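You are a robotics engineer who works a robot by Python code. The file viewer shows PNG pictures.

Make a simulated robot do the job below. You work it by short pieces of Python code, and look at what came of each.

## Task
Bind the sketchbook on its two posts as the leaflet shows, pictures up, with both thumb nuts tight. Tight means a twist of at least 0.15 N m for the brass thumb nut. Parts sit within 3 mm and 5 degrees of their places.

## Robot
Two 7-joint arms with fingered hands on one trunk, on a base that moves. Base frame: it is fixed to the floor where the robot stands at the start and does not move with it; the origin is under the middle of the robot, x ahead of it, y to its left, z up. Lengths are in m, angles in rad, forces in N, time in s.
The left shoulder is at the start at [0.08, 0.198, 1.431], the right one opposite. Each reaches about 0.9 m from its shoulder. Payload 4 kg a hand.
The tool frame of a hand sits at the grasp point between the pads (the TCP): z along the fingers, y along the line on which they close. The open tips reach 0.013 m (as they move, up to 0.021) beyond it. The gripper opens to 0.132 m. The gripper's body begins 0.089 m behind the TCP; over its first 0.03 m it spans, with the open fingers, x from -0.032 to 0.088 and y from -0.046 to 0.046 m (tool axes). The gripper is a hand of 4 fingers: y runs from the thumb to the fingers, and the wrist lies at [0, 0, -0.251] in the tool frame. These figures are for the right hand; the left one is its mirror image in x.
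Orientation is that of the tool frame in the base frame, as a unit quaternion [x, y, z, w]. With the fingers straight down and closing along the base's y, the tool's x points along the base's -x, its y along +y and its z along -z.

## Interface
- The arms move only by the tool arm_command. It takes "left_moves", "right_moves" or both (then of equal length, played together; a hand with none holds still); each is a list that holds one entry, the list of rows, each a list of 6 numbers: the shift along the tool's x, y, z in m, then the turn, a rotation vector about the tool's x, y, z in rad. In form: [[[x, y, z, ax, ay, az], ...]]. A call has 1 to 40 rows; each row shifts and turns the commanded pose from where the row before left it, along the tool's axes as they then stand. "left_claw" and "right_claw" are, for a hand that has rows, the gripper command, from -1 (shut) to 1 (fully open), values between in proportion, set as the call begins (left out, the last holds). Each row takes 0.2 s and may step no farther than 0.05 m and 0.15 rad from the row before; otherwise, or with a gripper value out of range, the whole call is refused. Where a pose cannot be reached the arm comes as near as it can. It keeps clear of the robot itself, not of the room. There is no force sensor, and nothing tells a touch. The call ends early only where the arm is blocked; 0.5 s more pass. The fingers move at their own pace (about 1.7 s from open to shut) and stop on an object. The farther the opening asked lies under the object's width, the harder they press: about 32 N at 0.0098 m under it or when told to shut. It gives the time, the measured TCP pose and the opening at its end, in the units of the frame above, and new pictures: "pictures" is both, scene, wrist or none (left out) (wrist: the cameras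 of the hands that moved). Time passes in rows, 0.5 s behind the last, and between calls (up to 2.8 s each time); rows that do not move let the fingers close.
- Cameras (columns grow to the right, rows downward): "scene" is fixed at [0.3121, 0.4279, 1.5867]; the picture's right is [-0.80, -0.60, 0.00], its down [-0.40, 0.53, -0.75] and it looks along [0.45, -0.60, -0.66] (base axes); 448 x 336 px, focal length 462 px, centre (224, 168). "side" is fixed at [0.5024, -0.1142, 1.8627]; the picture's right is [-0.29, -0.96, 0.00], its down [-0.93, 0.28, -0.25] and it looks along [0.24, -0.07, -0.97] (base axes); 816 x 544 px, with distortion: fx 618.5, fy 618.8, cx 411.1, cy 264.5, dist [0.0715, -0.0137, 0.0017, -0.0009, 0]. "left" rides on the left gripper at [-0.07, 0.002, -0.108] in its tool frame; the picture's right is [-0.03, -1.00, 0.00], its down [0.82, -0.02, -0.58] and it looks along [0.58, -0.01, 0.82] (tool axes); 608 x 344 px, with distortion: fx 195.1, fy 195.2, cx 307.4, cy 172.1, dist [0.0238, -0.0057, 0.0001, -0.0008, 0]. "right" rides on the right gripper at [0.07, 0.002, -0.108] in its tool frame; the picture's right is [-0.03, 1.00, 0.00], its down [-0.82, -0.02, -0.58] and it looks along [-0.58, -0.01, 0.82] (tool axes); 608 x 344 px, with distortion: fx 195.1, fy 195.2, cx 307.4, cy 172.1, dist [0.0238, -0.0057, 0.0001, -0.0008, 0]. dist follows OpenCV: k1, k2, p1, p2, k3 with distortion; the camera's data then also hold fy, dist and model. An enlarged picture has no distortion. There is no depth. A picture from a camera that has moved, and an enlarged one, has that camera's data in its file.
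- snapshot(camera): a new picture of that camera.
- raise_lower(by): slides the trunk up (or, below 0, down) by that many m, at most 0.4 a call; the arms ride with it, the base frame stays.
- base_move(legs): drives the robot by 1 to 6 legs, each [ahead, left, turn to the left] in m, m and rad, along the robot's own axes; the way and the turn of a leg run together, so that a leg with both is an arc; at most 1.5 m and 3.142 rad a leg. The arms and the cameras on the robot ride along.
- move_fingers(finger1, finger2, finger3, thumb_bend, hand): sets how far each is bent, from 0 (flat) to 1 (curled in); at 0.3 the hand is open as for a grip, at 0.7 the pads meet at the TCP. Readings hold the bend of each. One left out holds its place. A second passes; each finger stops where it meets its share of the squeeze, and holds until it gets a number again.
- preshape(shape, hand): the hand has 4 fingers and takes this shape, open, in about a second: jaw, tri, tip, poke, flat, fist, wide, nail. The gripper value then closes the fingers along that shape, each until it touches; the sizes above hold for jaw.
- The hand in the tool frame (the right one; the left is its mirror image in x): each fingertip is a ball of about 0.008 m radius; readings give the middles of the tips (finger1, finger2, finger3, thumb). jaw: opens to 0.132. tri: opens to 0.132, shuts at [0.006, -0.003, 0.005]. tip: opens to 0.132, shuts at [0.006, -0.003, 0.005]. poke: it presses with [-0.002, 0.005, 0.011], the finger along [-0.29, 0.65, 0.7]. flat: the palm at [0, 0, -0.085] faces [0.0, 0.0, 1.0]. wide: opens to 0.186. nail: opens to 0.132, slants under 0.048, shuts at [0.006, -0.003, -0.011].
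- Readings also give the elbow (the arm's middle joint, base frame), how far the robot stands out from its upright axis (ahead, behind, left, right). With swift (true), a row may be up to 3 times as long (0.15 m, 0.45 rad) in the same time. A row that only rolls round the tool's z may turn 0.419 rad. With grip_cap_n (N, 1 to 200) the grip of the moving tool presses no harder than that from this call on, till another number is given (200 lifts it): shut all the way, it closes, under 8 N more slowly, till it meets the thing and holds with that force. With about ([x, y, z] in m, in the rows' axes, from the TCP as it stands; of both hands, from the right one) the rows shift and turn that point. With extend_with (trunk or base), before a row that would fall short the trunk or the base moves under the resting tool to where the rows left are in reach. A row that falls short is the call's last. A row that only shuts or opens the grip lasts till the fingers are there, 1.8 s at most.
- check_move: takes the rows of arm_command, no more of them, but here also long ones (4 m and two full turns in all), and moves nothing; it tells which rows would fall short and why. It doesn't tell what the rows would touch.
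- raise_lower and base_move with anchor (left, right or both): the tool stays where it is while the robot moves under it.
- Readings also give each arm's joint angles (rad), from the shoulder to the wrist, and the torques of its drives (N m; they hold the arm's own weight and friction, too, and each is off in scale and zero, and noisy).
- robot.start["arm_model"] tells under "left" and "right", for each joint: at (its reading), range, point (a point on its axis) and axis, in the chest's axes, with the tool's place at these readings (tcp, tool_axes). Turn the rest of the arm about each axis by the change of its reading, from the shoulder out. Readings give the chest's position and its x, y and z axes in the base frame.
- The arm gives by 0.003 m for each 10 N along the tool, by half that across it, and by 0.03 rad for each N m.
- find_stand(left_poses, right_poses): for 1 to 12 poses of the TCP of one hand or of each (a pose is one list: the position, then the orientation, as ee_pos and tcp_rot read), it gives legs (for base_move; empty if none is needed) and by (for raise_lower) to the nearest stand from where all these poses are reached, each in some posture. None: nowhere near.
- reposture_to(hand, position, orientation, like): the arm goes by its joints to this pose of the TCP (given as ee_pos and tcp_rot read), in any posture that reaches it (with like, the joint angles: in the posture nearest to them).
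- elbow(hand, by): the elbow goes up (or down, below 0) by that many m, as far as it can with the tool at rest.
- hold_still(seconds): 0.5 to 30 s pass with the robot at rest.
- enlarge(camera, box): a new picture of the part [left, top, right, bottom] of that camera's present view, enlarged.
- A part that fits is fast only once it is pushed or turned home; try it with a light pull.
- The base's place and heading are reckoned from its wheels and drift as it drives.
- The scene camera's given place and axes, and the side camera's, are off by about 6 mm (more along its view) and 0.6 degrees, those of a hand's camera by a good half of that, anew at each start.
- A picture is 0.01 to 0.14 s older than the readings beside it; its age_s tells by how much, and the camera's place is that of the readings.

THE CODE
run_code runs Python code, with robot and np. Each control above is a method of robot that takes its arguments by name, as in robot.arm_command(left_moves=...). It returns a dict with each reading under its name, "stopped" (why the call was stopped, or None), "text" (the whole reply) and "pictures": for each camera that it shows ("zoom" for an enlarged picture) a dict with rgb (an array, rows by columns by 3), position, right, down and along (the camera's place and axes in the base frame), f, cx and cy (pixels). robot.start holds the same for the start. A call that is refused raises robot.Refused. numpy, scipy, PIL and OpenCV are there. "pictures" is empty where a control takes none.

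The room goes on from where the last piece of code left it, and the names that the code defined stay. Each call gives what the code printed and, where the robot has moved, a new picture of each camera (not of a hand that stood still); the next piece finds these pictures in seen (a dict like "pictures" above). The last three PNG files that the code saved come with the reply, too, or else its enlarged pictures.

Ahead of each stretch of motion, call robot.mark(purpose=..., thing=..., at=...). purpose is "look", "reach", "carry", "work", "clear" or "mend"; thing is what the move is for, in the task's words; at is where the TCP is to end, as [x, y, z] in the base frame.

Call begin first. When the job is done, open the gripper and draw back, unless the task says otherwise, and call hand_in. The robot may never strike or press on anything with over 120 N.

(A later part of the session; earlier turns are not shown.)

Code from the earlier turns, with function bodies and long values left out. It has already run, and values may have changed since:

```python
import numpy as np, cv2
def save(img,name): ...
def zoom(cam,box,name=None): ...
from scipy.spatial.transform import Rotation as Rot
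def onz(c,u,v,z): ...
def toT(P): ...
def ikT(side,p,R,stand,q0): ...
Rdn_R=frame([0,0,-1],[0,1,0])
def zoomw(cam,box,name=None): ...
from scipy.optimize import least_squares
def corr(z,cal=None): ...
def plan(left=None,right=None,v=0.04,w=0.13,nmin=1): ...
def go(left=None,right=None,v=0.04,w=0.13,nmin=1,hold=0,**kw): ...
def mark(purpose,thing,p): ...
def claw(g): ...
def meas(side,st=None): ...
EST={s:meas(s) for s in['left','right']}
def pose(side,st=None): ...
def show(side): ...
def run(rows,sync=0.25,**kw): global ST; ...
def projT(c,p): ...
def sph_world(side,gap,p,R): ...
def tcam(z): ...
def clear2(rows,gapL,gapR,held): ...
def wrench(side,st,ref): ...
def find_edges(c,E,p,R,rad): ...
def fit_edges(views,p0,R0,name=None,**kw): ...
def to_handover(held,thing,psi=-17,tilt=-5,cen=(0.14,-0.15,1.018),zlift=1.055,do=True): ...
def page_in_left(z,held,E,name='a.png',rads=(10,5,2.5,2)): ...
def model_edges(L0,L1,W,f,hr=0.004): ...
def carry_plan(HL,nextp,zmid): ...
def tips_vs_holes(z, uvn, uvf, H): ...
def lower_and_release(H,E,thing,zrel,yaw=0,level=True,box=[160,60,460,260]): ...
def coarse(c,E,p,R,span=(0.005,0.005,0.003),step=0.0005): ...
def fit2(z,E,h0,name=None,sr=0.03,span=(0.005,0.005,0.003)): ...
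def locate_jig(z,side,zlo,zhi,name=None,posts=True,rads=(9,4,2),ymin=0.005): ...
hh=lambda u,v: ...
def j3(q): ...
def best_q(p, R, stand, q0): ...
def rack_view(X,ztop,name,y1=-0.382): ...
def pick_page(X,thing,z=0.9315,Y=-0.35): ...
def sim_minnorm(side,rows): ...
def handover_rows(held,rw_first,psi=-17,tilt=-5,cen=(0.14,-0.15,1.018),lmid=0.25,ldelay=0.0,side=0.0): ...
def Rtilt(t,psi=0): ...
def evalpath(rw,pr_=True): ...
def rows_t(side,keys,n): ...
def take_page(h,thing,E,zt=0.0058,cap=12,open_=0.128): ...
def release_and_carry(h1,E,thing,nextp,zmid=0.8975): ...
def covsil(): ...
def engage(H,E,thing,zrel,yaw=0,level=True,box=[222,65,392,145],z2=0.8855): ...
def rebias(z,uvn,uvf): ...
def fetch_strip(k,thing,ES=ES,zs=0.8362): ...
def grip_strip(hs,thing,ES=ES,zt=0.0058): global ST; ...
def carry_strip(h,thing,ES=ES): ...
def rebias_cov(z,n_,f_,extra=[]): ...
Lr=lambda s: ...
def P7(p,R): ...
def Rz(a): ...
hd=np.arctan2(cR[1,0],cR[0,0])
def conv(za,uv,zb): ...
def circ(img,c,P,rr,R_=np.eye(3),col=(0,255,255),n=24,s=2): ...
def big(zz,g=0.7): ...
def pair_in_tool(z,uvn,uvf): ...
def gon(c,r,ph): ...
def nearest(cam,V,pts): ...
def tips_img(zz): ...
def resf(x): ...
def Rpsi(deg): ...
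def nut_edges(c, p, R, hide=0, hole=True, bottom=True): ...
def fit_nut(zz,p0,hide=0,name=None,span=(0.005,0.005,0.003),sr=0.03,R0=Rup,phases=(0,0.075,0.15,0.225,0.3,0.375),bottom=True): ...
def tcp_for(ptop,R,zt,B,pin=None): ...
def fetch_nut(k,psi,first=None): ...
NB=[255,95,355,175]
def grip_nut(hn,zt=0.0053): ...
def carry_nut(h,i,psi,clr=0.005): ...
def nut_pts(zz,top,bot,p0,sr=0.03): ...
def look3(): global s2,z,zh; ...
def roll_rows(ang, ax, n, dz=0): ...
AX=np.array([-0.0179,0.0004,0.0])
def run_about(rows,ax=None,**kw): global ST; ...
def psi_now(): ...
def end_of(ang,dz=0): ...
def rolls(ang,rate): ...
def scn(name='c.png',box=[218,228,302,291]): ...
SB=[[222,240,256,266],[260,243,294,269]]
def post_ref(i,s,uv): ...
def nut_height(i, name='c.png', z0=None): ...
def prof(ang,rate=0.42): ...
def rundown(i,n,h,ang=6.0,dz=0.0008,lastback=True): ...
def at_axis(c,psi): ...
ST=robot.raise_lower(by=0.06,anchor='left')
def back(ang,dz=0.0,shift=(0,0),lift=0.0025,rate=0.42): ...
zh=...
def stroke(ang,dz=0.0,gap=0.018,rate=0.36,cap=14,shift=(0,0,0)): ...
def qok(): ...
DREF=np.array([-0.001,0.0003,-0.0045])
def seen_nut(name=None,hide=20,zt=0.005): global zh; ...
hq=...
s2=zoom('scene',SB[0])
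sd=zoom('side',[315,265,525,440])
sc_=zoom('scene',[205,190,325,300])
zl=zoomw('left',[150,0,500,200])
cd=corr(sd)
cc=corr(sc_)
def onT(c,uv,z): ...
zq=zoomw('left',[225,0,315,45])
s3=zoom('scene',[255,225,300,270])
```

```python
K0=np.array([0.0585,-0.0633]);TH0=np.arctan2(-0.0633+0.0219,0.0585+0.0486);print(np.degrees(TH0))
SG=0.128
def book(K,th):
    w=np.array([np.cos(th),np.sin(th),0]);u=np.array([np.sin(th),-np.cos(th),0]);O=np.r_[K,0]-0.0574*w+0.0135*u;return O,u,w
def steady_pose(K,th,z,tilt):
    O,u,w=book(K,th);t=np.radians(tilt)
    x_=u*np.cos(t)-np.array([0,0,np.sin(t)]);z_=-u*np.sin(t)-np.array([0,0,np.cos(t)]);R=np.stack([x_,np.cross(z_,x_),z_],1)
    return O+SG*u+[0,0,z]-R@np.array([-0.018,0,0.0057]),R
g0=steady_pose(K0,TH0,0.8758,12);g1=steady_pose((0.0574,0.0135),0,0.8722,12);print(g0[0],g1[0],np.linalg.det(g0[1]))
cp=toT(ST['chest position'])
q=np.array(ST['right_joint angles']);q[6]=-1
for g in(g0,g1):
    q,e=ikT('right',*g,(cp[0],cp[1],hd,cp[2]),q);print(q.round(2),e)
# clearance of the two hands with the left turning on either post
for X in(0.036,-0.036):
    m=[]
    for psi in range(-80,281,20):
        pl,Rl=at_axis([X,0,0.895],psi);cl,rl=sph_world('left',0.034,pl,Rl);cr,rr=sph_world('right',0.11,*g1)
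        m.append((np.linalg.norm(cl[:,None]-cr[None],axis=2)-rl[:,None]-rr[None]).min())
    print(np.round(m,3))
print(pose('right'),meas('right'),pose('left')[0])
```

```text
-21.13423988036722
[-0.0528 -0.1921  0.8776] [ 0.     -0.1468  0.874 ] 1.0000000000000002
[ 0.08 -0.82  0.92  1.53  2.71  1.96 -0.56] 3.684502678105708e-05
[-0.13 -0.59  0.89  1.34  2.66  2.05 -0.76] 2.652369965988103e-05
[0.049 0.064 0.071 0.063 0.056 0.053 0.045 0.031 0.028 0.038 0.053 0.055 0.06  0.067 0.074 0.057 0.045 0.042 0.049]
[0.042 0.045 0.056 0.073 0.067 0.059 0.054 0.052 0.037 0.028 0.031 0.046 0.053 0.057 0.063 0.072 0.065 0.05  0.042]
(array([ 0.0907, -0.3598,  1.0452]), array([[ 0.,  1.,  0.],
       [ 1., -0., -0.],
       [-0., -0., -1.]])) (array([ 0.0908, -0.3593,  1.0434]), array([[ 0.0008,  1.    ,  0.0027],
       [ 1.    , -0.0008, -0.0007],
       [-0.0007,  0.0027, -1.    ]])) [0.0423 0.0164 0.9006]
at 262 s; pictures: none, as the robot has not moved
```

```python
TILT=14
g0=steady_pose(K0,TH0,0.8758,TILT);hov=(g0[0]-0.03*g0[1][:,2],g0[1])
pr,Rr=pose('right');pl,Rl=pose('left')
def RR(f): return Rot.from_rotvec(f*Rot.from_matrix(g0[1]@(Rz(np.radians(-201.13))@Rdn_R).T).as_rotvec()).as_matrix()@Rz(np.radians(-201.13*f))@Rdn_R
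wp=[(pr+0.3*(hov[0]-pr)+[0.005,0,0.005],RR(0.33)),(pr+0.65*(hov[0]-pr)+[0.005,0,0.012],RR(0.68)),(pr+0.93*(hov[0]-pr)+[0,0,0.008],RR(0.98)),hov+(0.015,)]
rows=plan(left=[(pl+[0,0,0.025],Rl)],right=wp,w=0.145);print(len(rows['right']));clear2(rows,0.034,0.132,None)
print(sim_minnorm('right',rows['right'])[::3].round(2))
ext=plan(right=wp+[g0,steady_pose((0.0567,-0.035),0,0.8758,TILT),steady_pose((0.0574,0.0145),0,0.872,TILT)],w=0.145,v=0.049)
r=robot.check_move(right_moves=[ext['right']]);print(len(ext['right']),r['text'][:500])
```

```text
28
hand-hand 0.114 left-rack 0.169 right-rack -0.011 right-wall 0.053
 posts [0.016 0.016 0.017 0.017 0.018 0.018 0.019 0.019 0.02  0.02  0.021 0.021 0.021 0.021] -0.0029833504570072004
[[ 0.24 -0.24  1.39  0.78  2.17  2.49  1.76  0.  ]
 [ 0.23 -0.3   1.32  0.92  2.15  2.55  2.14  0.  ]
 [ 0.22 -0.35  1.23  1.08  2.15  2.59  2.53  0.  ]
 [ 0.22 -0.39  1.12  1.25  2.15  2.63  2.94  0.  ]
 [ 0.28 -0.32  0.84  1.52  1.97  2.88  3.01  0.03]
 [ 0.26 -0.3   0.64  1.72  1.54  3.36  3.01  0.03]
 [ 0.54 -0.46  0.69  1.74  1.64  3.36  3.01  0.11]
 [ 0.94 -0.65  0.56  1.97  1.75  3.36  3.01  0.18]
 [ 1.44 -0.88  0.56  1.97  1.79  3.36  3.01  0.21]
 [ 0.77 -0.4   0.07  2.19  1.75  3.36  3.84  0.13]]
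32 right hand would fall short: row 13, 14, 15, 16, 17, 18, 19, 20, 21, 22, 23, 24, 25, 26, 27 (row 13: joint 6, 7 at its end (1 is at the shoulder); short by 0.009 m and 0.14 rad; another posture of the arm reaches the last pose; with extend_with the robot looks for a place from which the rows are in reach)
right fingertips at the last pose, as now bent (base frame): [[0.661, -0.188, 0.862], [0.643, -0.158, 0.871], [0.674, -0.14, 0.871], [0.693, -0.171, 0.862]]
at 262 s; pictures: scene, side
```

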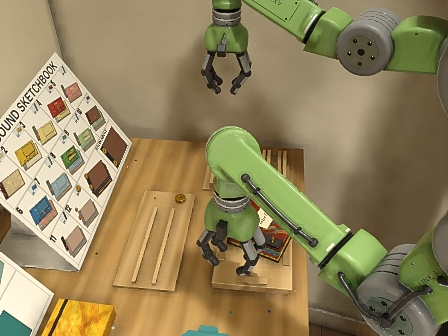

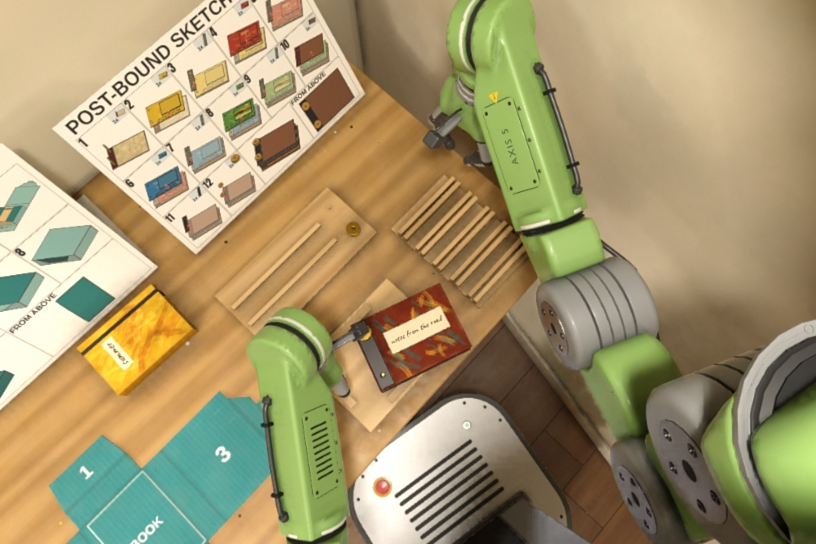

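```python
def RR(f): return Rot.from_rotvec(f*Rot.from_matrix(g0[1]@(Rz(np.radians(158.87))@Rdn_R).T).as_rotvec()).as_matrix()@Rz(np.radians(158.87*f))@Rdn_R
wp=[(pr+0.3*(hov[0]-pr)+[0.005,0,0.005],RR(0.33)),(pr+0.65*(hov[0]-pr)+[0.005,0,0.012],RR(0.68)),(pr+0.93*(hov[0]-pr)+[0,0,0.008],RR(0.98)),hov+(0.015,)]
rows=plan(left=[(pl+[0,0,0.025],Rl)],right=wp,w=0.145);print(len(rows['right']));clear2(rows,0.034,0.132,None)
print(sim_minnorm('right',rows['right'])[::3].round(2))
ext=plan(right=wp+[g0,steady_pose((0.0567,-0.035),0,0.8758,TILT),steady_pose((0.0574,0.0145),0,0.872,TILT)],w=0.145,v=0.049)
r=robot.check_move(right_moves=[ext['right']]);print(len(ext['right']),r['text'][:500])
```

```text
23
hand-hand 0.111 left-rack 0.169 right-rack -0.011 right-wall 0.053
 posts [0.015 0.015 0.016 0.016 0.017 0.017 0.018 0.019 0.019 0.02  0.02  0.021 0.021 0.021] -0.0029833504570072004
[[ 0.24 -0.25  1.4   0.77  2.18  2.47  1.68  0.  ]
 [ 0.23 -0.4   1.47  0.82  2.28  2.39  1.36  0.  ]
 [ 0.22 -0.54  1.53  0.85  2.37  2.32  1.02  0.  ]
 [ 0.21 -0.71  1.57  0.93  2.46  2.22  0.68  0.  ]
 [ 0.2  -0.86  1.59  1.    2.56  2.13  0.34  0.  ]
 [ 0.19 -0.99  1.59  1.07  2.65  2.03 -0.01  0.  ]
 [ 0.18 -1.11  1.56  1.13  2.74  1.92 -0.37  0.  ]
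 [ 0.15 -1.15  1.47  1.2   2.81  1.83 -0.58  0.  ]]
27 right hand would fall short: row 13 (row 13: the arm would meet the robot's body; short by 0.006 m and 0.07 rad; another posture of the arm reaches the last pose; with extend_with the robot looks for a place from which the rows are in reach)
right fingertips at the last pose, as now bent (base frame): [[0.661, -0.188, 0.862], [0.643, -0.158, 0.87], [0.674, -0.14, 0.871], [0.693, -0.171, 0.862]]
at 262 s; pictures: scene, side
```

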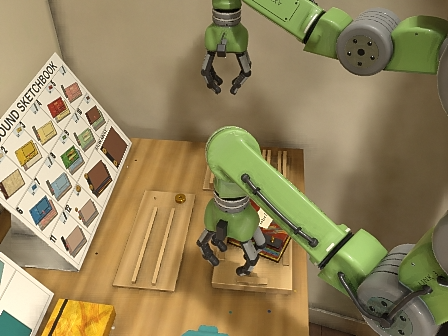

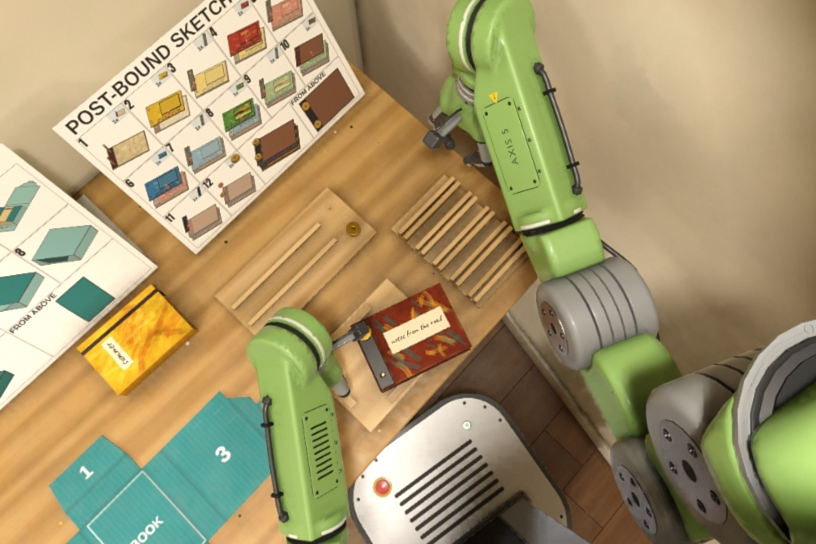

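```python
import itertools
res={}
for nm,wp in {
 'A':[([0.09,-0.33,0.995],RR(0.3)),([0.065,-0.28,0.945],RR(0.65)),([0.0,-0.225,0.922],RR(0.92)),(hov[0]+[0.008,0,0.006],RR(1)),hov+(0.015,)],
 'B':[([0.085,-0.31,0.97],RR(0.2)),([0.04,-0.24,0.925],RR(0.5)),([-0.02,-0.205,0.918],RR(0.8)),(hov[0]+[0.004,0,0.005],RR(1)),hov+(0.015,)]}.items():
    ext=plan(right=wp+[g0,steady_pose((0.0567,-0.035),0,0.8758,TILT),steady_pose((0.0574,0.0145),0,0.872,TILT)],w=0.145,v=0.049)
    r=robot.check_move(right_moves=[ext['right']]);print(nm,len(ext['right']),r['text'][:260]);print(sim_minnorm('right',ext['right'])[::4].round(2));res[nm]=wp
```

```text
A 27 right hand would fall short: row 18 (row 18: the arm would meet the robot's body; short by 0.006 m and 0.052 rad; another posture of the arm reaches the last pose; with extend_with the robot looks for a place from which the rows are in reach)
right fingertips 
[[ 0.24 -0.24  1.39  0.77  2.19  2.47  1.69  0.  ]
 [ 0.22 -0.3   1.38  0.76  2.34  2.32  1.29  0.  ]
 [ 0.21 -0.4   1.4   0.77  2.47  2.19  0.85  0.  ]
 [ 0.19 -0.51  1.41  0.78  2.59  2.07  0.39  0.  ]
 [ 0.17 -0.76  1.48  0.9   2.69  1.98 -0.09  0.  ]
 [ 0.14 -1.14  1.5   1.15  2.81  1.83 -0.56  0.  ]
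 [ 0.06 -0.81  1.41  0.87  2.79  1.85 -0.86  0.  ]]
B 26 every row is in reach
right fingertips at the last pose, as now bent (base frame): [[0.661, -0.188, 0.862], [0.643, -0.158, 0.871], [0.675, -0.14, 0.871], [0.693, -0.171, 0.862]]
[[ 0.23 -0.25  1.38  0.78  2.19  2.46  1.7   0.  ]
 [ 0.16 -0.37  1.28  0.86  2.41  2.21  1.4   0.  ]
 [ 0.1  -0.58  1.32  0.96  2.54  2.08  0.97  0.  ]
 [ 0.07 -0.79  1.37  1.07  2.64  1.98  0.49  0.  ]
 [ 0.08 -1.    1.41  1.18  2.72  1.91 -0.05  0.  ]
 [ 0.15 -1.13  1.41  1.23  2.81  1.83 -0.58  0.  ]
 [-0.05 -0.79  1.35  0.93  2.8   1.84 -0.77  0.  ]]
at 262 s; pictures: scene, side
```

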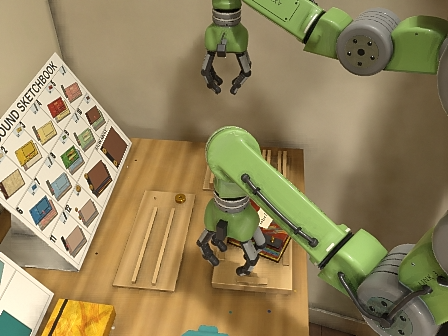

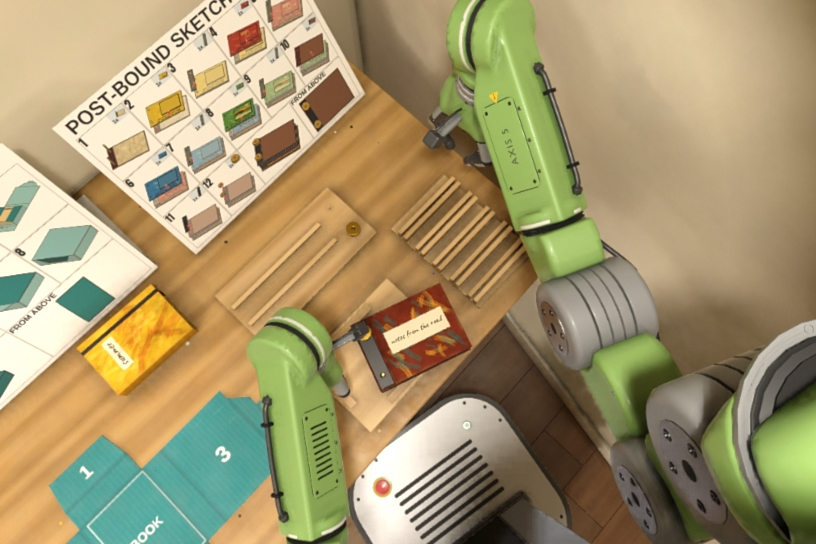

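```python
mark('mend','sketchbook',g0[0])
e0=ST['right_elbow'];ST=robot.elbow(hand='right',by=-0.07);print(e0,ST['right_elbow'],ST['stopped']);show('right');show('left')
wp=res['B']
rows=plan(left=[(pl+[0,0,0.025],Rl)],right=wp,w=0.145);clear2(rows,0.034,0.132,None)
ext=plan(right=wp+[g0,steady_pose((0.0567,-0.035),0,0.8758,TILT),steady_pose((0.0574,0.0145),0,0.872,TILT)],w=0.145,v=0.049)
r=robot.check_move(right_moves=[ext['right']]);print(r['text'][:60]);print(sim_minnorm('right',ext['right'])[::4].round(2))
if 'every row is in reach' in r['text']:
    run(rows,sync=0,right_claw=1)
    zr=zoomw('right',[140,50,470,236]);save(big(zr,0.85),'a.png')
```

```text
[0.5545, -0.3288, 1.2239] [0.5649, -0.3266, 1.1883] None
right p [ 0.0909 -0.3595  1.0435] d [ 0.3  0.3 -1.7] dR [ 0.01 -0.26 -0.05] gap 0.0207 q [0.237, -0.12, 1.117, 1.052, 1.909, 2.794, 1.457]
left p [0.0404 0.0154 0.8967] d [-1.9 -0.9 -3.9] dR [0.03 0.25 0.26] gap 0.0335 q [-0.449, -0.291, 0.475, 1.679, 2.255, 2.372, 2.597]
hand-hand 0.095 left-rack 0.169 right-rack -0.011 right-wall 0.053
 posts [0.014 0.015 0.015 0.016 0.017 0.017 0.018 0.019 0.019 0.02  0.02  0.021 0.021 0.021] -0.0029833504570072004
every row is in reach
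right fingertips at the last pose, as 
[[ 0.23 -0.13  1.1   1.07  1.94  2.77  1.44  0.  ]
 [ 0.16 -0.2   0.9   1.23  2.23  2.48  1.22  0.  ]
 [ 0.1  -0.39  0.91  1.34  2.38  2.34  0.83  0.  ]
 [ 0.07 -0.57  0.94  1.45  2.49  2.24  0.37  0.  ]
 [ 0.08 -0.75  0.98  1.54  2.59  2.17 -0.16  0.  ]
 [ 0.15 -0.87  0.98  1.59  2.68  2.08 -0.67  0.  ]
 [-0.05 -0.61  0.94  1.31  2.68  2.07 -0.84  0.  ]]
left p [0.0403 0.0154 0.9227] d [-2.  -1.  -2.9] dR [-0.04  0.11  0.26] gap 0.0335 q [-0.447, -0.319, 0.555, 1.658, 2.21, 2.435, 2.55]
right p [-0.0407 -0.2001  0.9117] d [14.8 -1.2  5.6] dR [  0.15   2.64 -11.72] gap 0.1324 q [0.115, -0.805, 0.962, 1.564, 2.651, 2.105, -0.44]
at 267 s; pictures: scene, right, left, side, a.png
```

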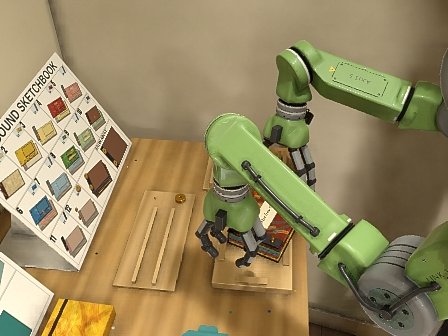

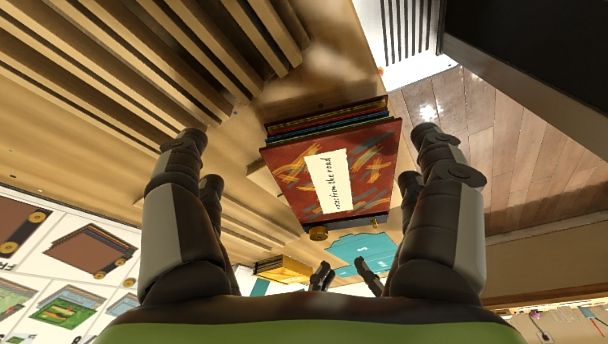

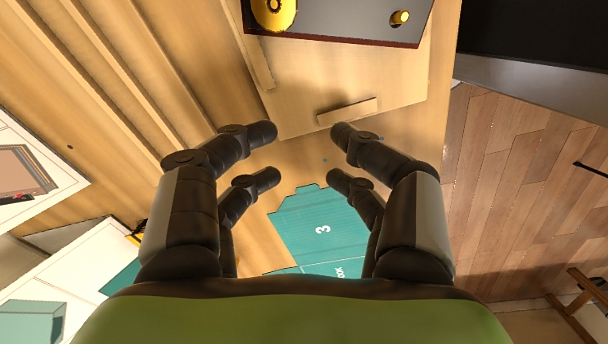

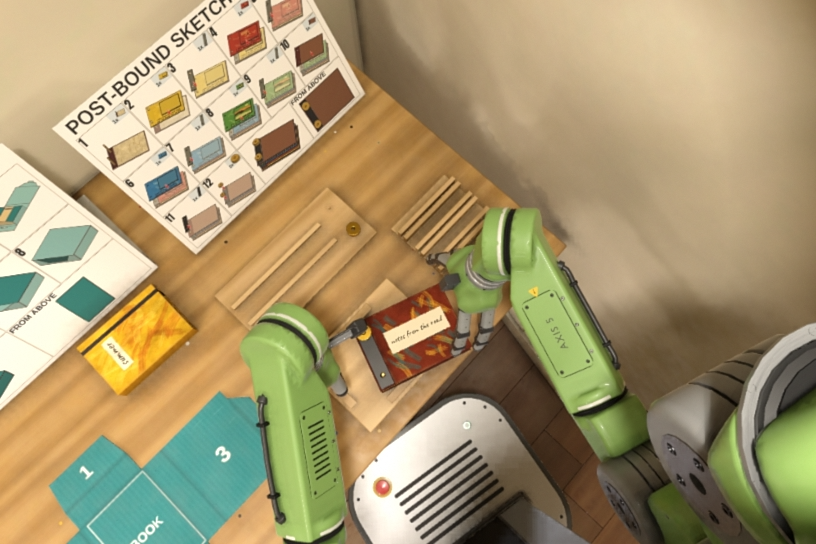

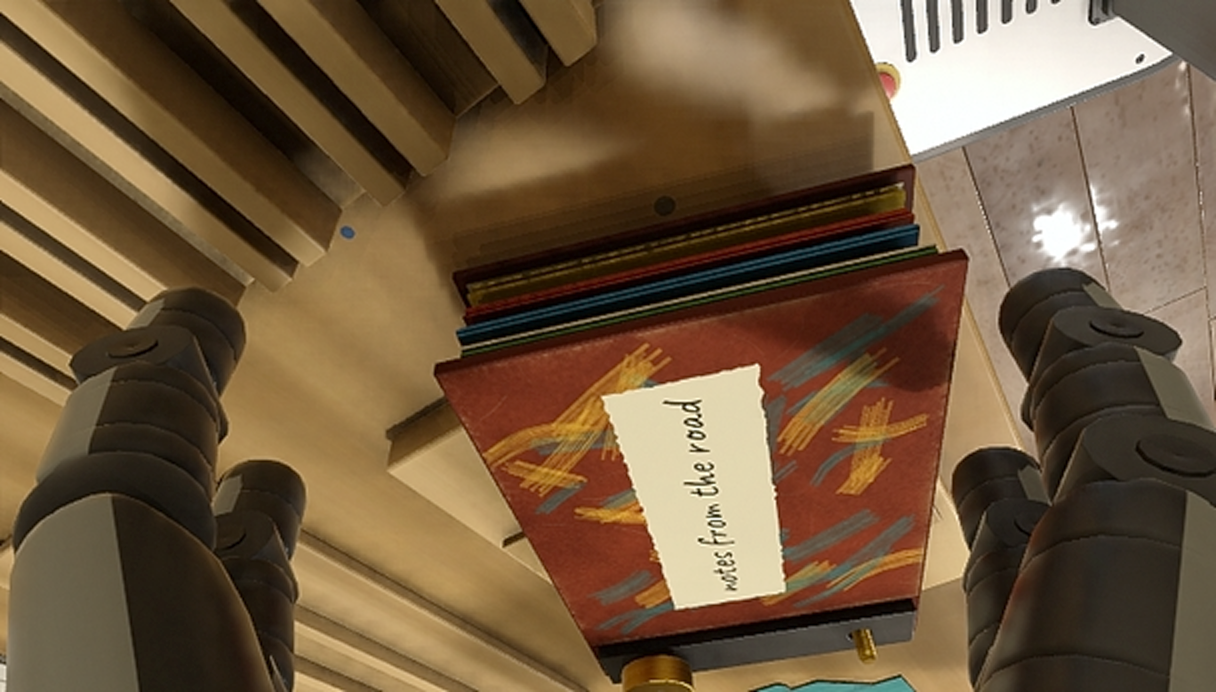

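```python
print(ST['text'][:400]);print('...',ST['text'][-900:]);print(ST['stopped'],list(ST.keys()))
```

```text
clock: 267.4
left_ee_pos: [0.6216, -0.006, 0.9227]
left_tcp_rot: [0.629, 0.777, -0.001, 0.0]
left_finger_gap: 0.0335
left_shape: jaw
left_bend: [0.6, 0.6, 0.6, 0.6]
left_fingertips: [[-0.0172, 0.0244, 0.0052], [0.0183, 0.0253, 0.006], [0.0175, -0.0249, 0.0052], [-0.0193, -0.0254, 0.0049]]
left_joint angles: [-0.447, -0.319, 0.555, 1.658, 2.21, 2.435, 2.55]
left_joint torques: [0.22, 6.95, 10.07, 5
... ger_gap: 0.1324
right_shape: jaw
right_bend: [0.3, 0.3, 0.3, 0.3]
right_fingertips: [[0.0183, 0.0736, 0.0048], [-0.0179, 0.074, 0.0059], [-0.0183, -0.0742, 0.0057], [0.0186, -0.0736, 0.0049]]
right_joint angles: [0.115, -0.805, 0.962, 1.564, 2.651, 2.105, -0.44]
right_joint torques: [-0.19, 3.21, 9.76, 6.55, 0.15, 0.37, -0.1]
right_elbow: [0.3659, -0.3492, 1.1478]
right hand out of reach, approached as far as the arm can: row 20 (row 20: the arm would meet the robot's body; short by 0.006 m and 0.105 rad)
left joints allow a turn about the tool's z of: [5.76, -0.524]
right joints allow a turn about the tool's z of: [3.491, -0.349]
trunk travel left (down, up): [-0.833, 0.007]
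robot x, y, heading: [0.2842, -0.1744, 0.314]
stands out: [0.436, 0.275, 0.292, 0.288]
chest position: [0.2866, -0.1737, 1.4238]
chest axes: [[0.9513, 0.3082, -0.0006], [-0.3082, 0.9513, 0.0002], [0.0006, 0.0, 1.0]]
None ['stopped', 'text', 'clock', 'left_ee_pos', 'left_tcp_rot', 'left_finger_gap', 'left_shape', 'left_bend', 'left_fingertips', 'left_joint angles', 'left_joint torques', 'left_elbow', 'right_ee_pos', 'right_tcp_rot', 'right_finger_gap', 'right_shape', 'right_bend', 'right_fingertips', 'right_joint angles', 'right_joint torques', 'right_elbow', 'right hand out of reach, approached as far as the arm can', "left joints allow a turn about the tool's z of", "right joints allow a turn about the tool's z of", 'trunk travel left (down, up)', 'robot x, y, heading', 'stands out', 'chest position', 'chest axes', 'pictures']
at 267 s; pictures: none, as the robot has not moved
```

```python
EST['right']=meas('right')
_run=run
def run(rows,sync=0.25,**kw):
    r=_run(rows,sync,**kw)
    for k in r:
        if 'out of reach' in k: print('SHORT',k,r[k])
    return r
def cover_pose(K,th,z):
    O,u,w=book(K,th);return O+[0,0,z],np.stack([u,w,[0,0,1.]],1)
ECf=[]
for t_ in np.linspace(0.02,0.142,22):
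    for sg in(1,-1): ECf.append(((t_,sg*0.0574,0.002),(1,0,0)))
for t_ in np.linspace(-0.053,0.053,24): ECf.append(((0.146,t_,-0.002),(0,1,0)))
p,R=pose('right');po,Ro=cover_pose(K0,TH0,0.874);print(np.linalg.det(Ro))
h0=(R.T@(po-p),R.T@Ro);c=tcam(zr)
uv=[(435,376),(969,261),(917,597),(590,647)];Q=[(0.146,0.0574,0.002),(0.146,-0.0574,0.002),(0.012,-0.0574,0.002),(0.012,0.0574,0.002)]
def f(x): return np.r_[np.concatenate([projT(c,h0[0]+x[:3]+h0[1]@Rot.from_rotvec(x[3:]).apply(q))-hh(*u) for q,u in zip(Q[:2],uv[:2])]),x[:3]/0.01,x[3:]/0.03]
s_=least_squares(f,np.zeros(6),x_scale=0.001);h1=(h0[0]+s_.x[:3],h0[1]@Rot.from_rotvec(s_.x[3:]).as_matrix())
hR=fit_edges([(c,ECf)],*h1,rads=(6,4,2),sr=0.03,name='a.png')
print('pinch point',p+R@(hR[0]+hR[1]@[SG,0,0]),'expected',po+Ro@[SG,0,0.0018],'turn',np.degrees(Rot.from_matrix(Ro.T@R@hR[1]).as_rotvec()))
for tl in(14,5):
    g=steady_pose(K0,TH0,0.8758,tl)
    ext=plan(right=[(g[0]-0.02*g[1][:,2],g[1]),g,steady_pose((0.0567,-0.035),0,0.8758,TILT),steady_pose((0.0574,0.0145),0,0.872,TILT)],w=0.08,v=0.02)
    r=robot.check_move(right_moves=[ext['right']]);print(tl,len(ext['right']),r['text'][:300]);print(sim_minnorm('right',ext['right'])[::2].round(2))
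```

```text
0.9999999999999999
edges 66 median px 0.07 inliers 65
pinch point [-0.0481 -0.175   0.8767] expected [-0.0461 -0.1746  0.8758] turn [0.0254 0.3308 0.2066]
14 13 every row is in reach
right fingertips at the last pose, as now bent (base frame): [[0.615, -0.217, 0.864], [0.597, -0.187, 0.872], [0.725, -0.112, 0.871], [0.743, -0.144, 0.863]]
[[ 0.12 -0.81  0.96  1.56  2.66  2.1  -0.46  0.  ]
 [ 0.13 -0.83  0.94  1.57  2.69  2.05 -0.6   0.  ]
 [ 0.11 -0.79  0.89  1.52  2.74  1.98 -0.62  0.  ]
 [ 0.09 -0.7   0.92  1.41  2.7   2.03 -0.77  0.  ]
 [ 0.07 -0.61  0.94  1.3   2.67  2.08 -0.92  0.  ]
 [-0.02 -0.59  0.92  1.3   2.68  2.06 -0.87  0.  ]
 [-0.1  -0.59  0.9   1.32  2.7   2.04 -0.78  0.  ]]
5 14 every row is in reach
right fingertips at the last pose, as now bent (base frame): [[0.615, -0.217, 0.863], [0.597, -0.186, 0.872], [0.725, -0.112, 0.871], [0.743, -0.144, 0.863]]
[[ 0.1  -0.81  0.96  1.56  2.64  2.1  -0.45  0.  ]
 [ 0.01 -0.83  0.97  1.57  2.57  2.08 -0.48  0.  ]
 [-0.05 -0.81  0.92  1.54  2.56  2.01 -0.46  0.  ]
 [-0.   -0.74  0.93  1.46  2.61  2.02 -0.63  0.  ]
 [ 0.04 -0.66  0.94  1.36  2.64  2.06 -0.82  0.  ]
 [ 0.04 -0.59  0.94  1.27  2.67  2.08 -0.94  0.  ]
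 [-0.08 -0.59  0.91  1.31  2.7   2.04 -0.8   0.  ]]
at 267 s; pictures: scene, side, a.png
```

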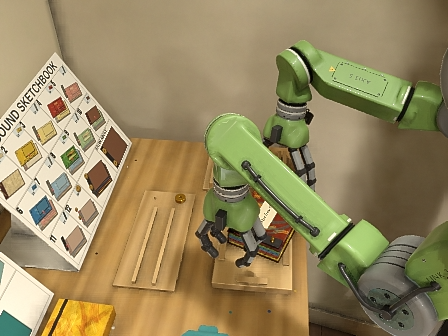

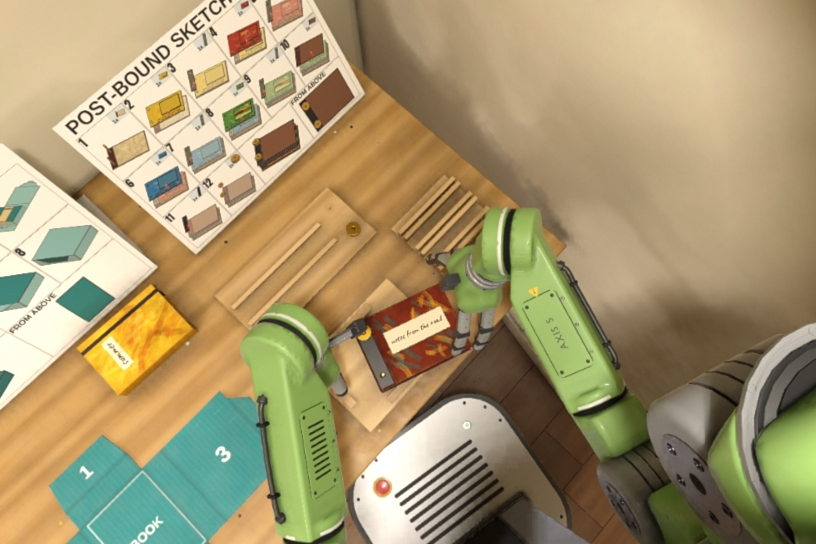

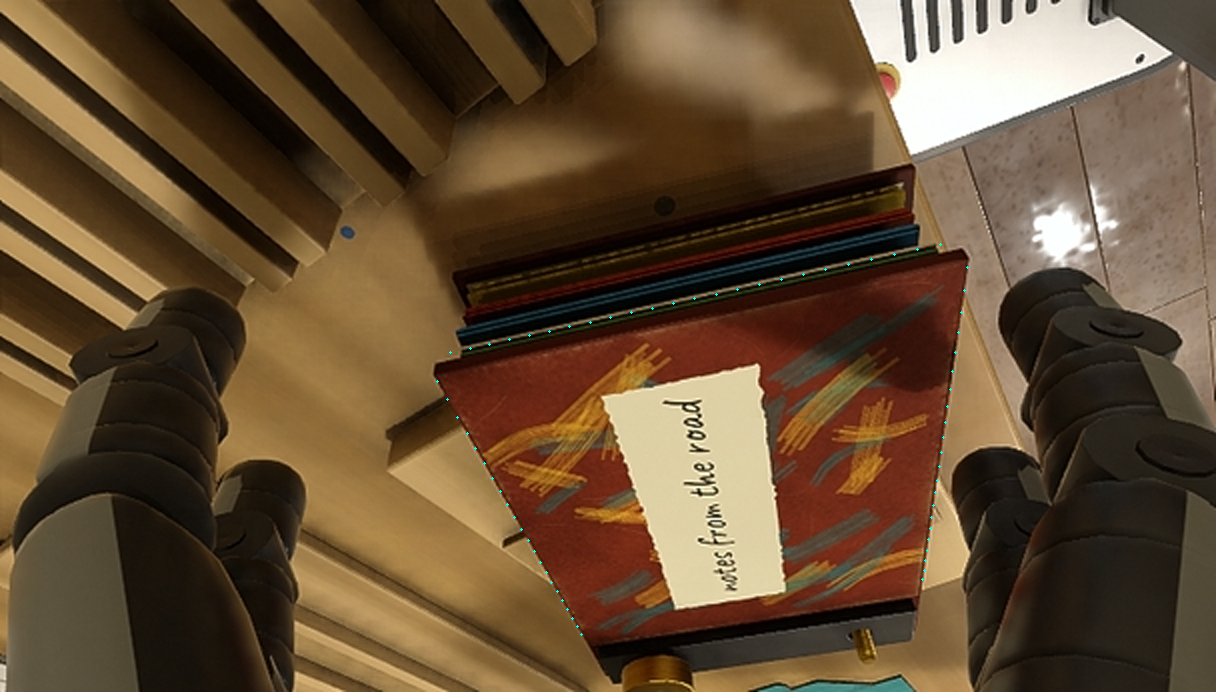

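```python
BR=np.array([0.002,0.0004,-0.0009])  # true - EST for the right hand
g=steady_pose(K0,TH0,0.8758,9);g=(g[0]-BR,g[1])
mark('mend','sketchbook',g[0]);go(right=[(g[0]-0.017*g[1][:,2],g[1]),g+(0.008,)],w=0.07,v=0.01,sync=0)
if any('out of reach' in k for k in ST): EST['right']=meas('right')
RB=[170,80,450,238]
def see_cover(name='a.png',h0=None):
    zr=zoomw('right',RB);c=tcam(zr)
    h=fit_edges([(c,ECf2)],*h0,rads=(8,5,3,2),sr=0.03,name=name);return h,zr
ECf2=[e for e in ECf if e[1]==(1,0,0) and not(0.095<e[0][0]<0.136)]+[((0.146,t_,0.002),(0,1,0)) for t_ in np.linspace(-0.053,0.053,24)]
p,R=pose('right');po,Ro=cover_pose(K0,TH0,0.8745)
hR,zr=see_cover(h0=(R.T@(po-p-BR),R.T@Ro));print('cover edges at the pinch, tool frame',[(hR[0]+hR[1]@[SG,y,0]).round(4) for y in(0.0574,-0.0574)],ST['right_fingertips'])
```

```text
right p [-0.0535 -0.1936  0.879 ] d [ 1.3 -1.2 -0.5] dR [-0.21  0.06 -0.38] gap 0.1324 q [0.031, -0.806, 0.895, 1.546, 2.646, 1.974, -0.513]
edges 34 median px 0.05 inliers 34
cover edges at the pinch, tool frame [array([-0.0173, -0.0578,  0.0077]), array([-0.0166,  0.057 ,  0.0081])] [[0.0183, 0.0736, 0.0048], [-0.0179, 0.074, 0.0059], [-0.0183, -0.0742, 0.0057], [0.0186, -0.0736, 0.0049]]
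at 269 s; pictures: scene, right, side, a.png
```

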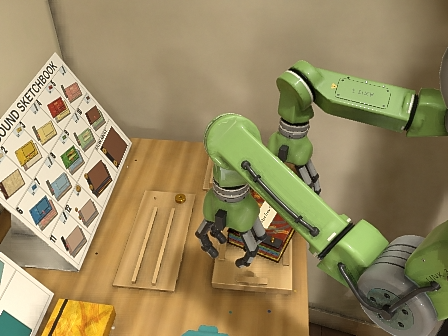

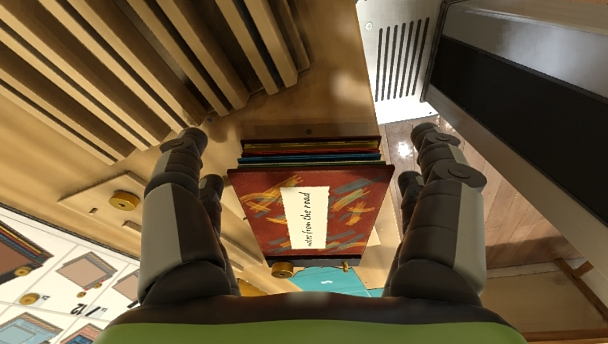

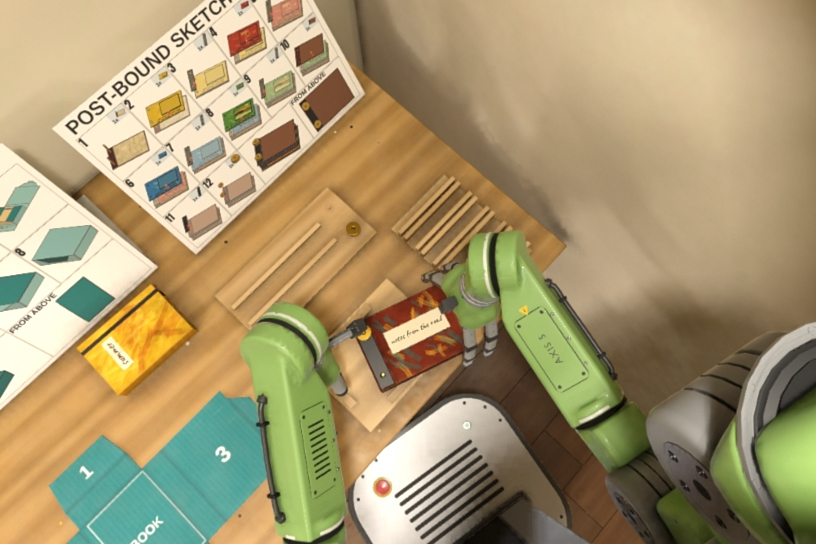

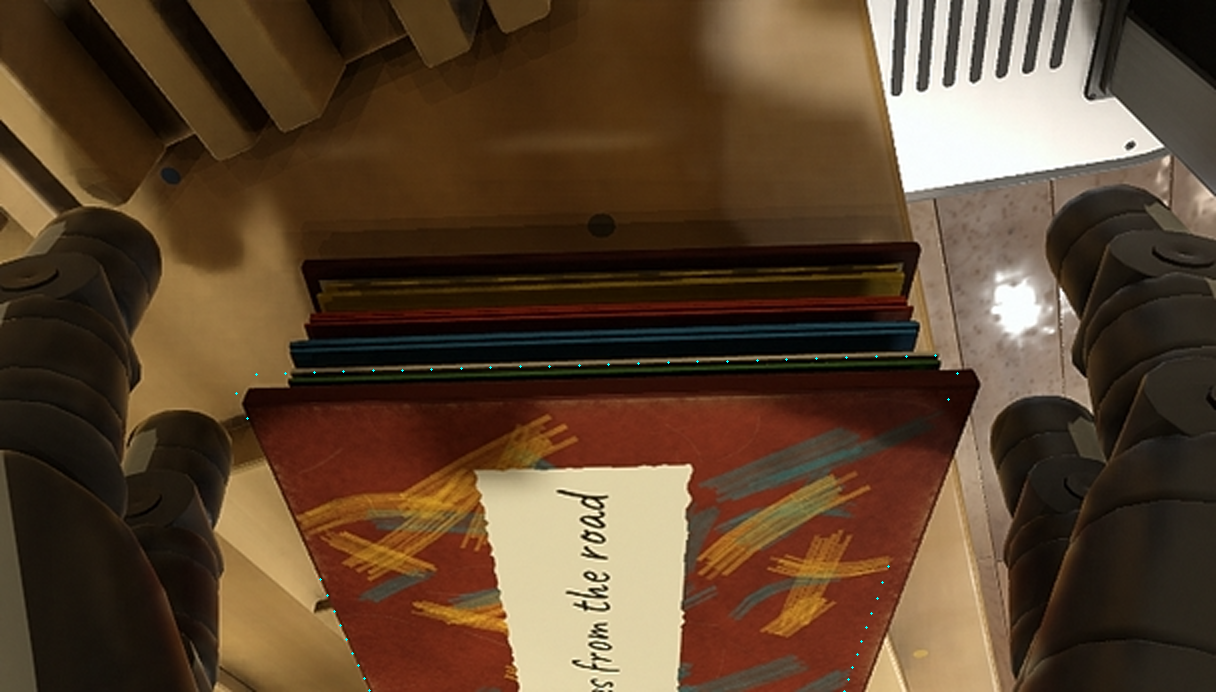

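```python
def cover_pts(zr,h0,fl,fr,sl,sr_):
    c=tcam(zr)
    def f(x):
        P=lambda q:projT(c,h0[0]+x[:3]+h0[1]@Rot.from_rotvec(x[3:]).apply(q))
        a,b=P([0.1462,0.0574,0.002]),P([0.1462,-0.0574,0.002]);a2,b2=P([0.05,0.0574,0.002]),P([0.05,-0.0574,0.002])
        def ln(a,b,u): d=(b-a)/np.linalg.norm(b-a);u=np.array(hh(*u))-a;return d[0]*u[1]-d[1]*u[0]
        return np.r_[(a-hh(*fl))/0.5,(b-hh(*fr))/0.5,ln(a,a2,sl)/0.5,ln(b,b2,sr_)/0.5,x[:3]/0.01,x[3:]/0.02]
    s_=least_squares(f,np.zeros(6),x_scale=0.001);h=(h0[0]+s_.x[:3],h0[1]@Rot.from_rotvec(s_.x[3:]).as_matrix());print(f(s_.x).round(1))
    print('cover edges at the pinch',[(h[0]+h[1]@[SG,y,0]).round(4) for y in(0.0574,-0.0574)]);return h
p,R=pose('right');hR=cover_pts(zr,(R.T@(po-p-BR),R.T@Ro),(243,405),(980,385),(370,692),(858,692))
img=big(zr,0.6);c=tcam(zr);o=toT(c['position'])
for t in ST['right_fingertips']:
    t=np.array(t);d=(t-o)/np.linalg.norm(t-o);e1=np.cross(d,[1,0,0]);e1/=np.linalg.norm(e1);circ(img,c,t,0.0083,np.stack([e1,np.cross(d,e1),d],1),n=40)
save(img,'a.png')
```

```text
[-0.  -0.  -0.   0.  -0.   0.1 -0.3  0.2 -0.1  0.4 -0.3  0. ]
cover edges at the pinch [array([-0.0212, -0.0554,  0.0047]), array([-0.0209,  0.0594,  0.0057])]
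at 269 s; pictures: a.png
```

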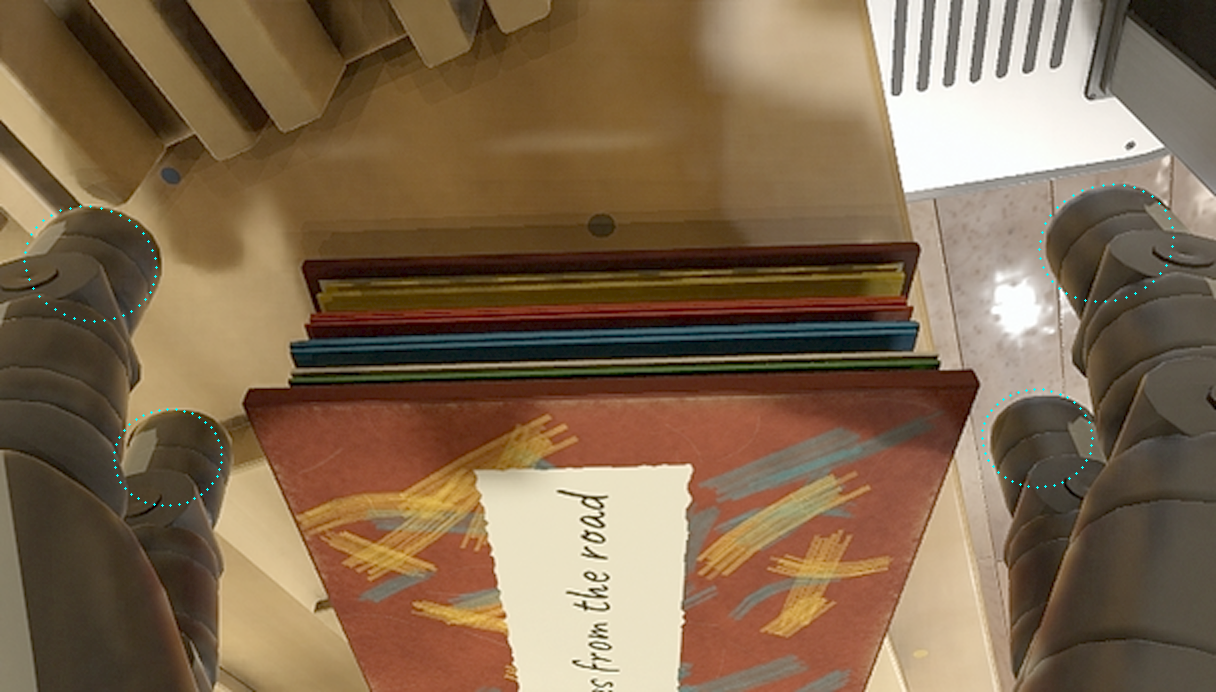

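```python
mark('mend','sketchbook',pose('right')[0])
run({'right':[[0.]*6]*2},sync=0,right_claw=claw(0.105),grip_cap_n=24);print(ST['right_fingertips'])
zr=zoomw('right',RB);save(big(zr,0.7),'a.png');refR=ST
# offset of the grip from the planned one, kept along the way
p,R=pose('right');gp=steady_pose(K0,TH0,0.8758,9);off=gp[1].T@(p-gp[0]);print(off)
def drag_pose(K,th,z,tilt):
    g=steady_pose(K,th,z,tilt);return (g[0]+g[1]@off,g[1])
wp=[drag_pose((0.0565,-0.056),TH0*0.7,0.8758,10),drag_pose((0.056,-0.043),TH0*0.3,0.8758,12),drag_pose((0.0568,-0.028),0,0.8758,14),drag_pose((0.057,-0.012),0,0.8758,14)]
rows=plan(right=wp,v=0.008,w=0.04);r=robot.check_move(right_moves=[rows['right']]);print(len(rows['right']),r['text'][:200])
s=scn('b.png',[205,190,325,300])
```

```text
right p [-0.0531 -0.1934  0.8789] d [ 1.6 -1.  -0.6] dR [-0.14  0.2  -0.37] gap 0.1057 q [0.03, -0.805, 0.895, 1.543, 2.644, 1.979, -0.511]
[[0.018, 0.0598, 0.0058], [-0.018, 0.0633, 0.0042], [-0.0192, -0.0634, 0.0045], [0.0194, -0.0602, 0.0047]]
[ 0.0009  0.0017 -0.0011]
14 every row is in reach
right fingertips at the last pose, as now bent (base frame): [[0.638, -0.235, 0.867], [0.619, -0.206, 0.878], [0.728, -0.143, 0.878], [0.743, -0.176, 0.868]]
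at 272 s; pictures: scene, right, side, a.png, b.png
```

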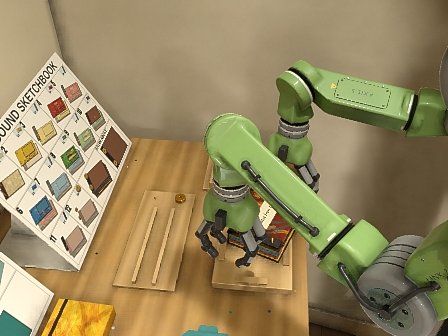

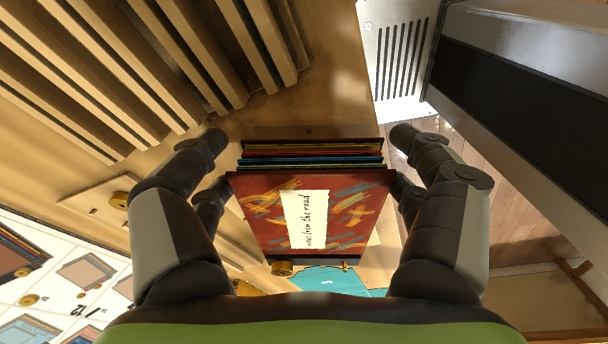

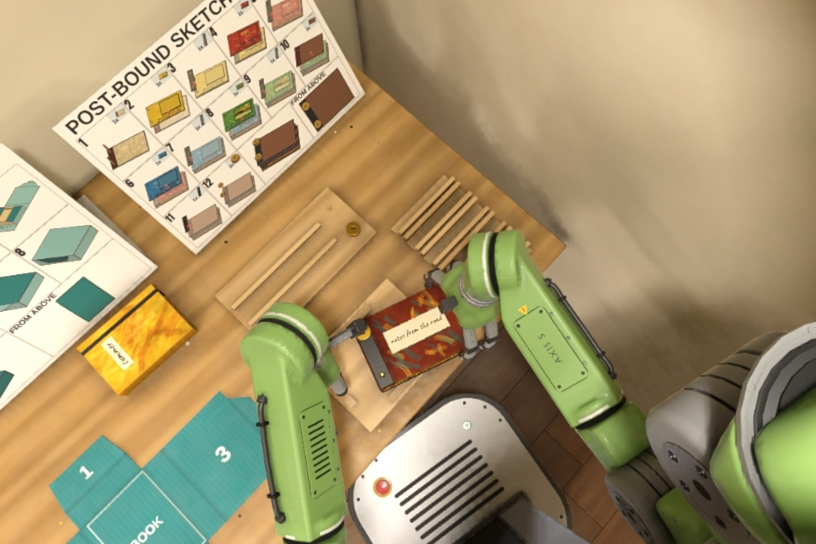

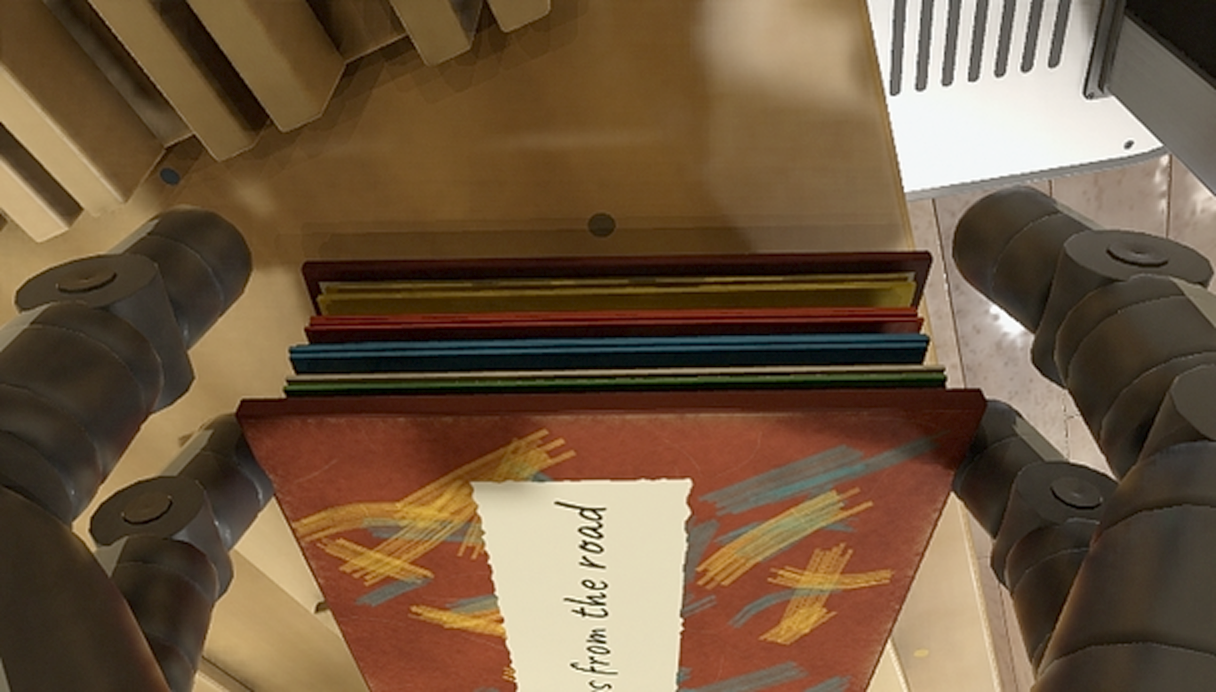

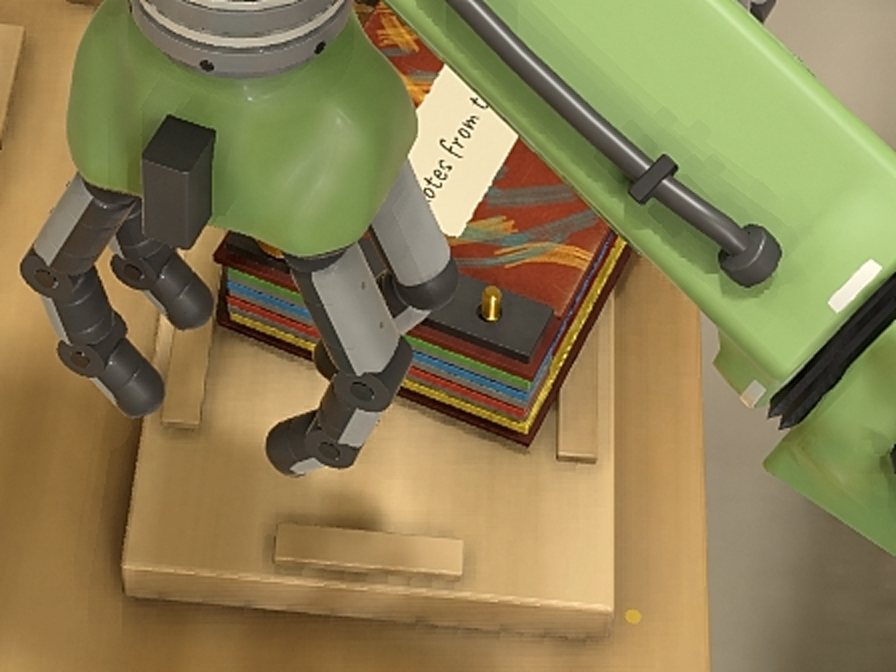

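```python
mark('mend','sketchbook',drag_pose((0.0574,0.0135),0,0.872,14)[0])
run(rows,sync=0);print(ST['right_fingertips'],wrench('right',ST,refR))
zr=zoomw('right',RB);save(big(zr,0.7),'a.png');s=scn('b.png',[205,205,315,295])
sd=zoom('side',[300,270,480,420]);sd['cam']='side';save(big(sd,0.9),'c.png')
```

```text
right p [-0.0001 -0.1748  0.8773] d [ 2.  -1.3 -0.5] dR [-0.51 -0.16 -0.37] gap 0.1069 q [-0.01, -0.59, 0.918, 1.311, 2.674, 2.07, -0.878]
[[0.018, 0.0598, 0.0058], [-0.0176, 0.0627, 0.0057], [-0.0182, -0.0629, 0.0054], [0.0194, -0.0602, 0.0047]] [-7.6651 -1.3571  5.744 ]
at 276 s; pictures: scene, right, side, a.png, b.png, c.png
```

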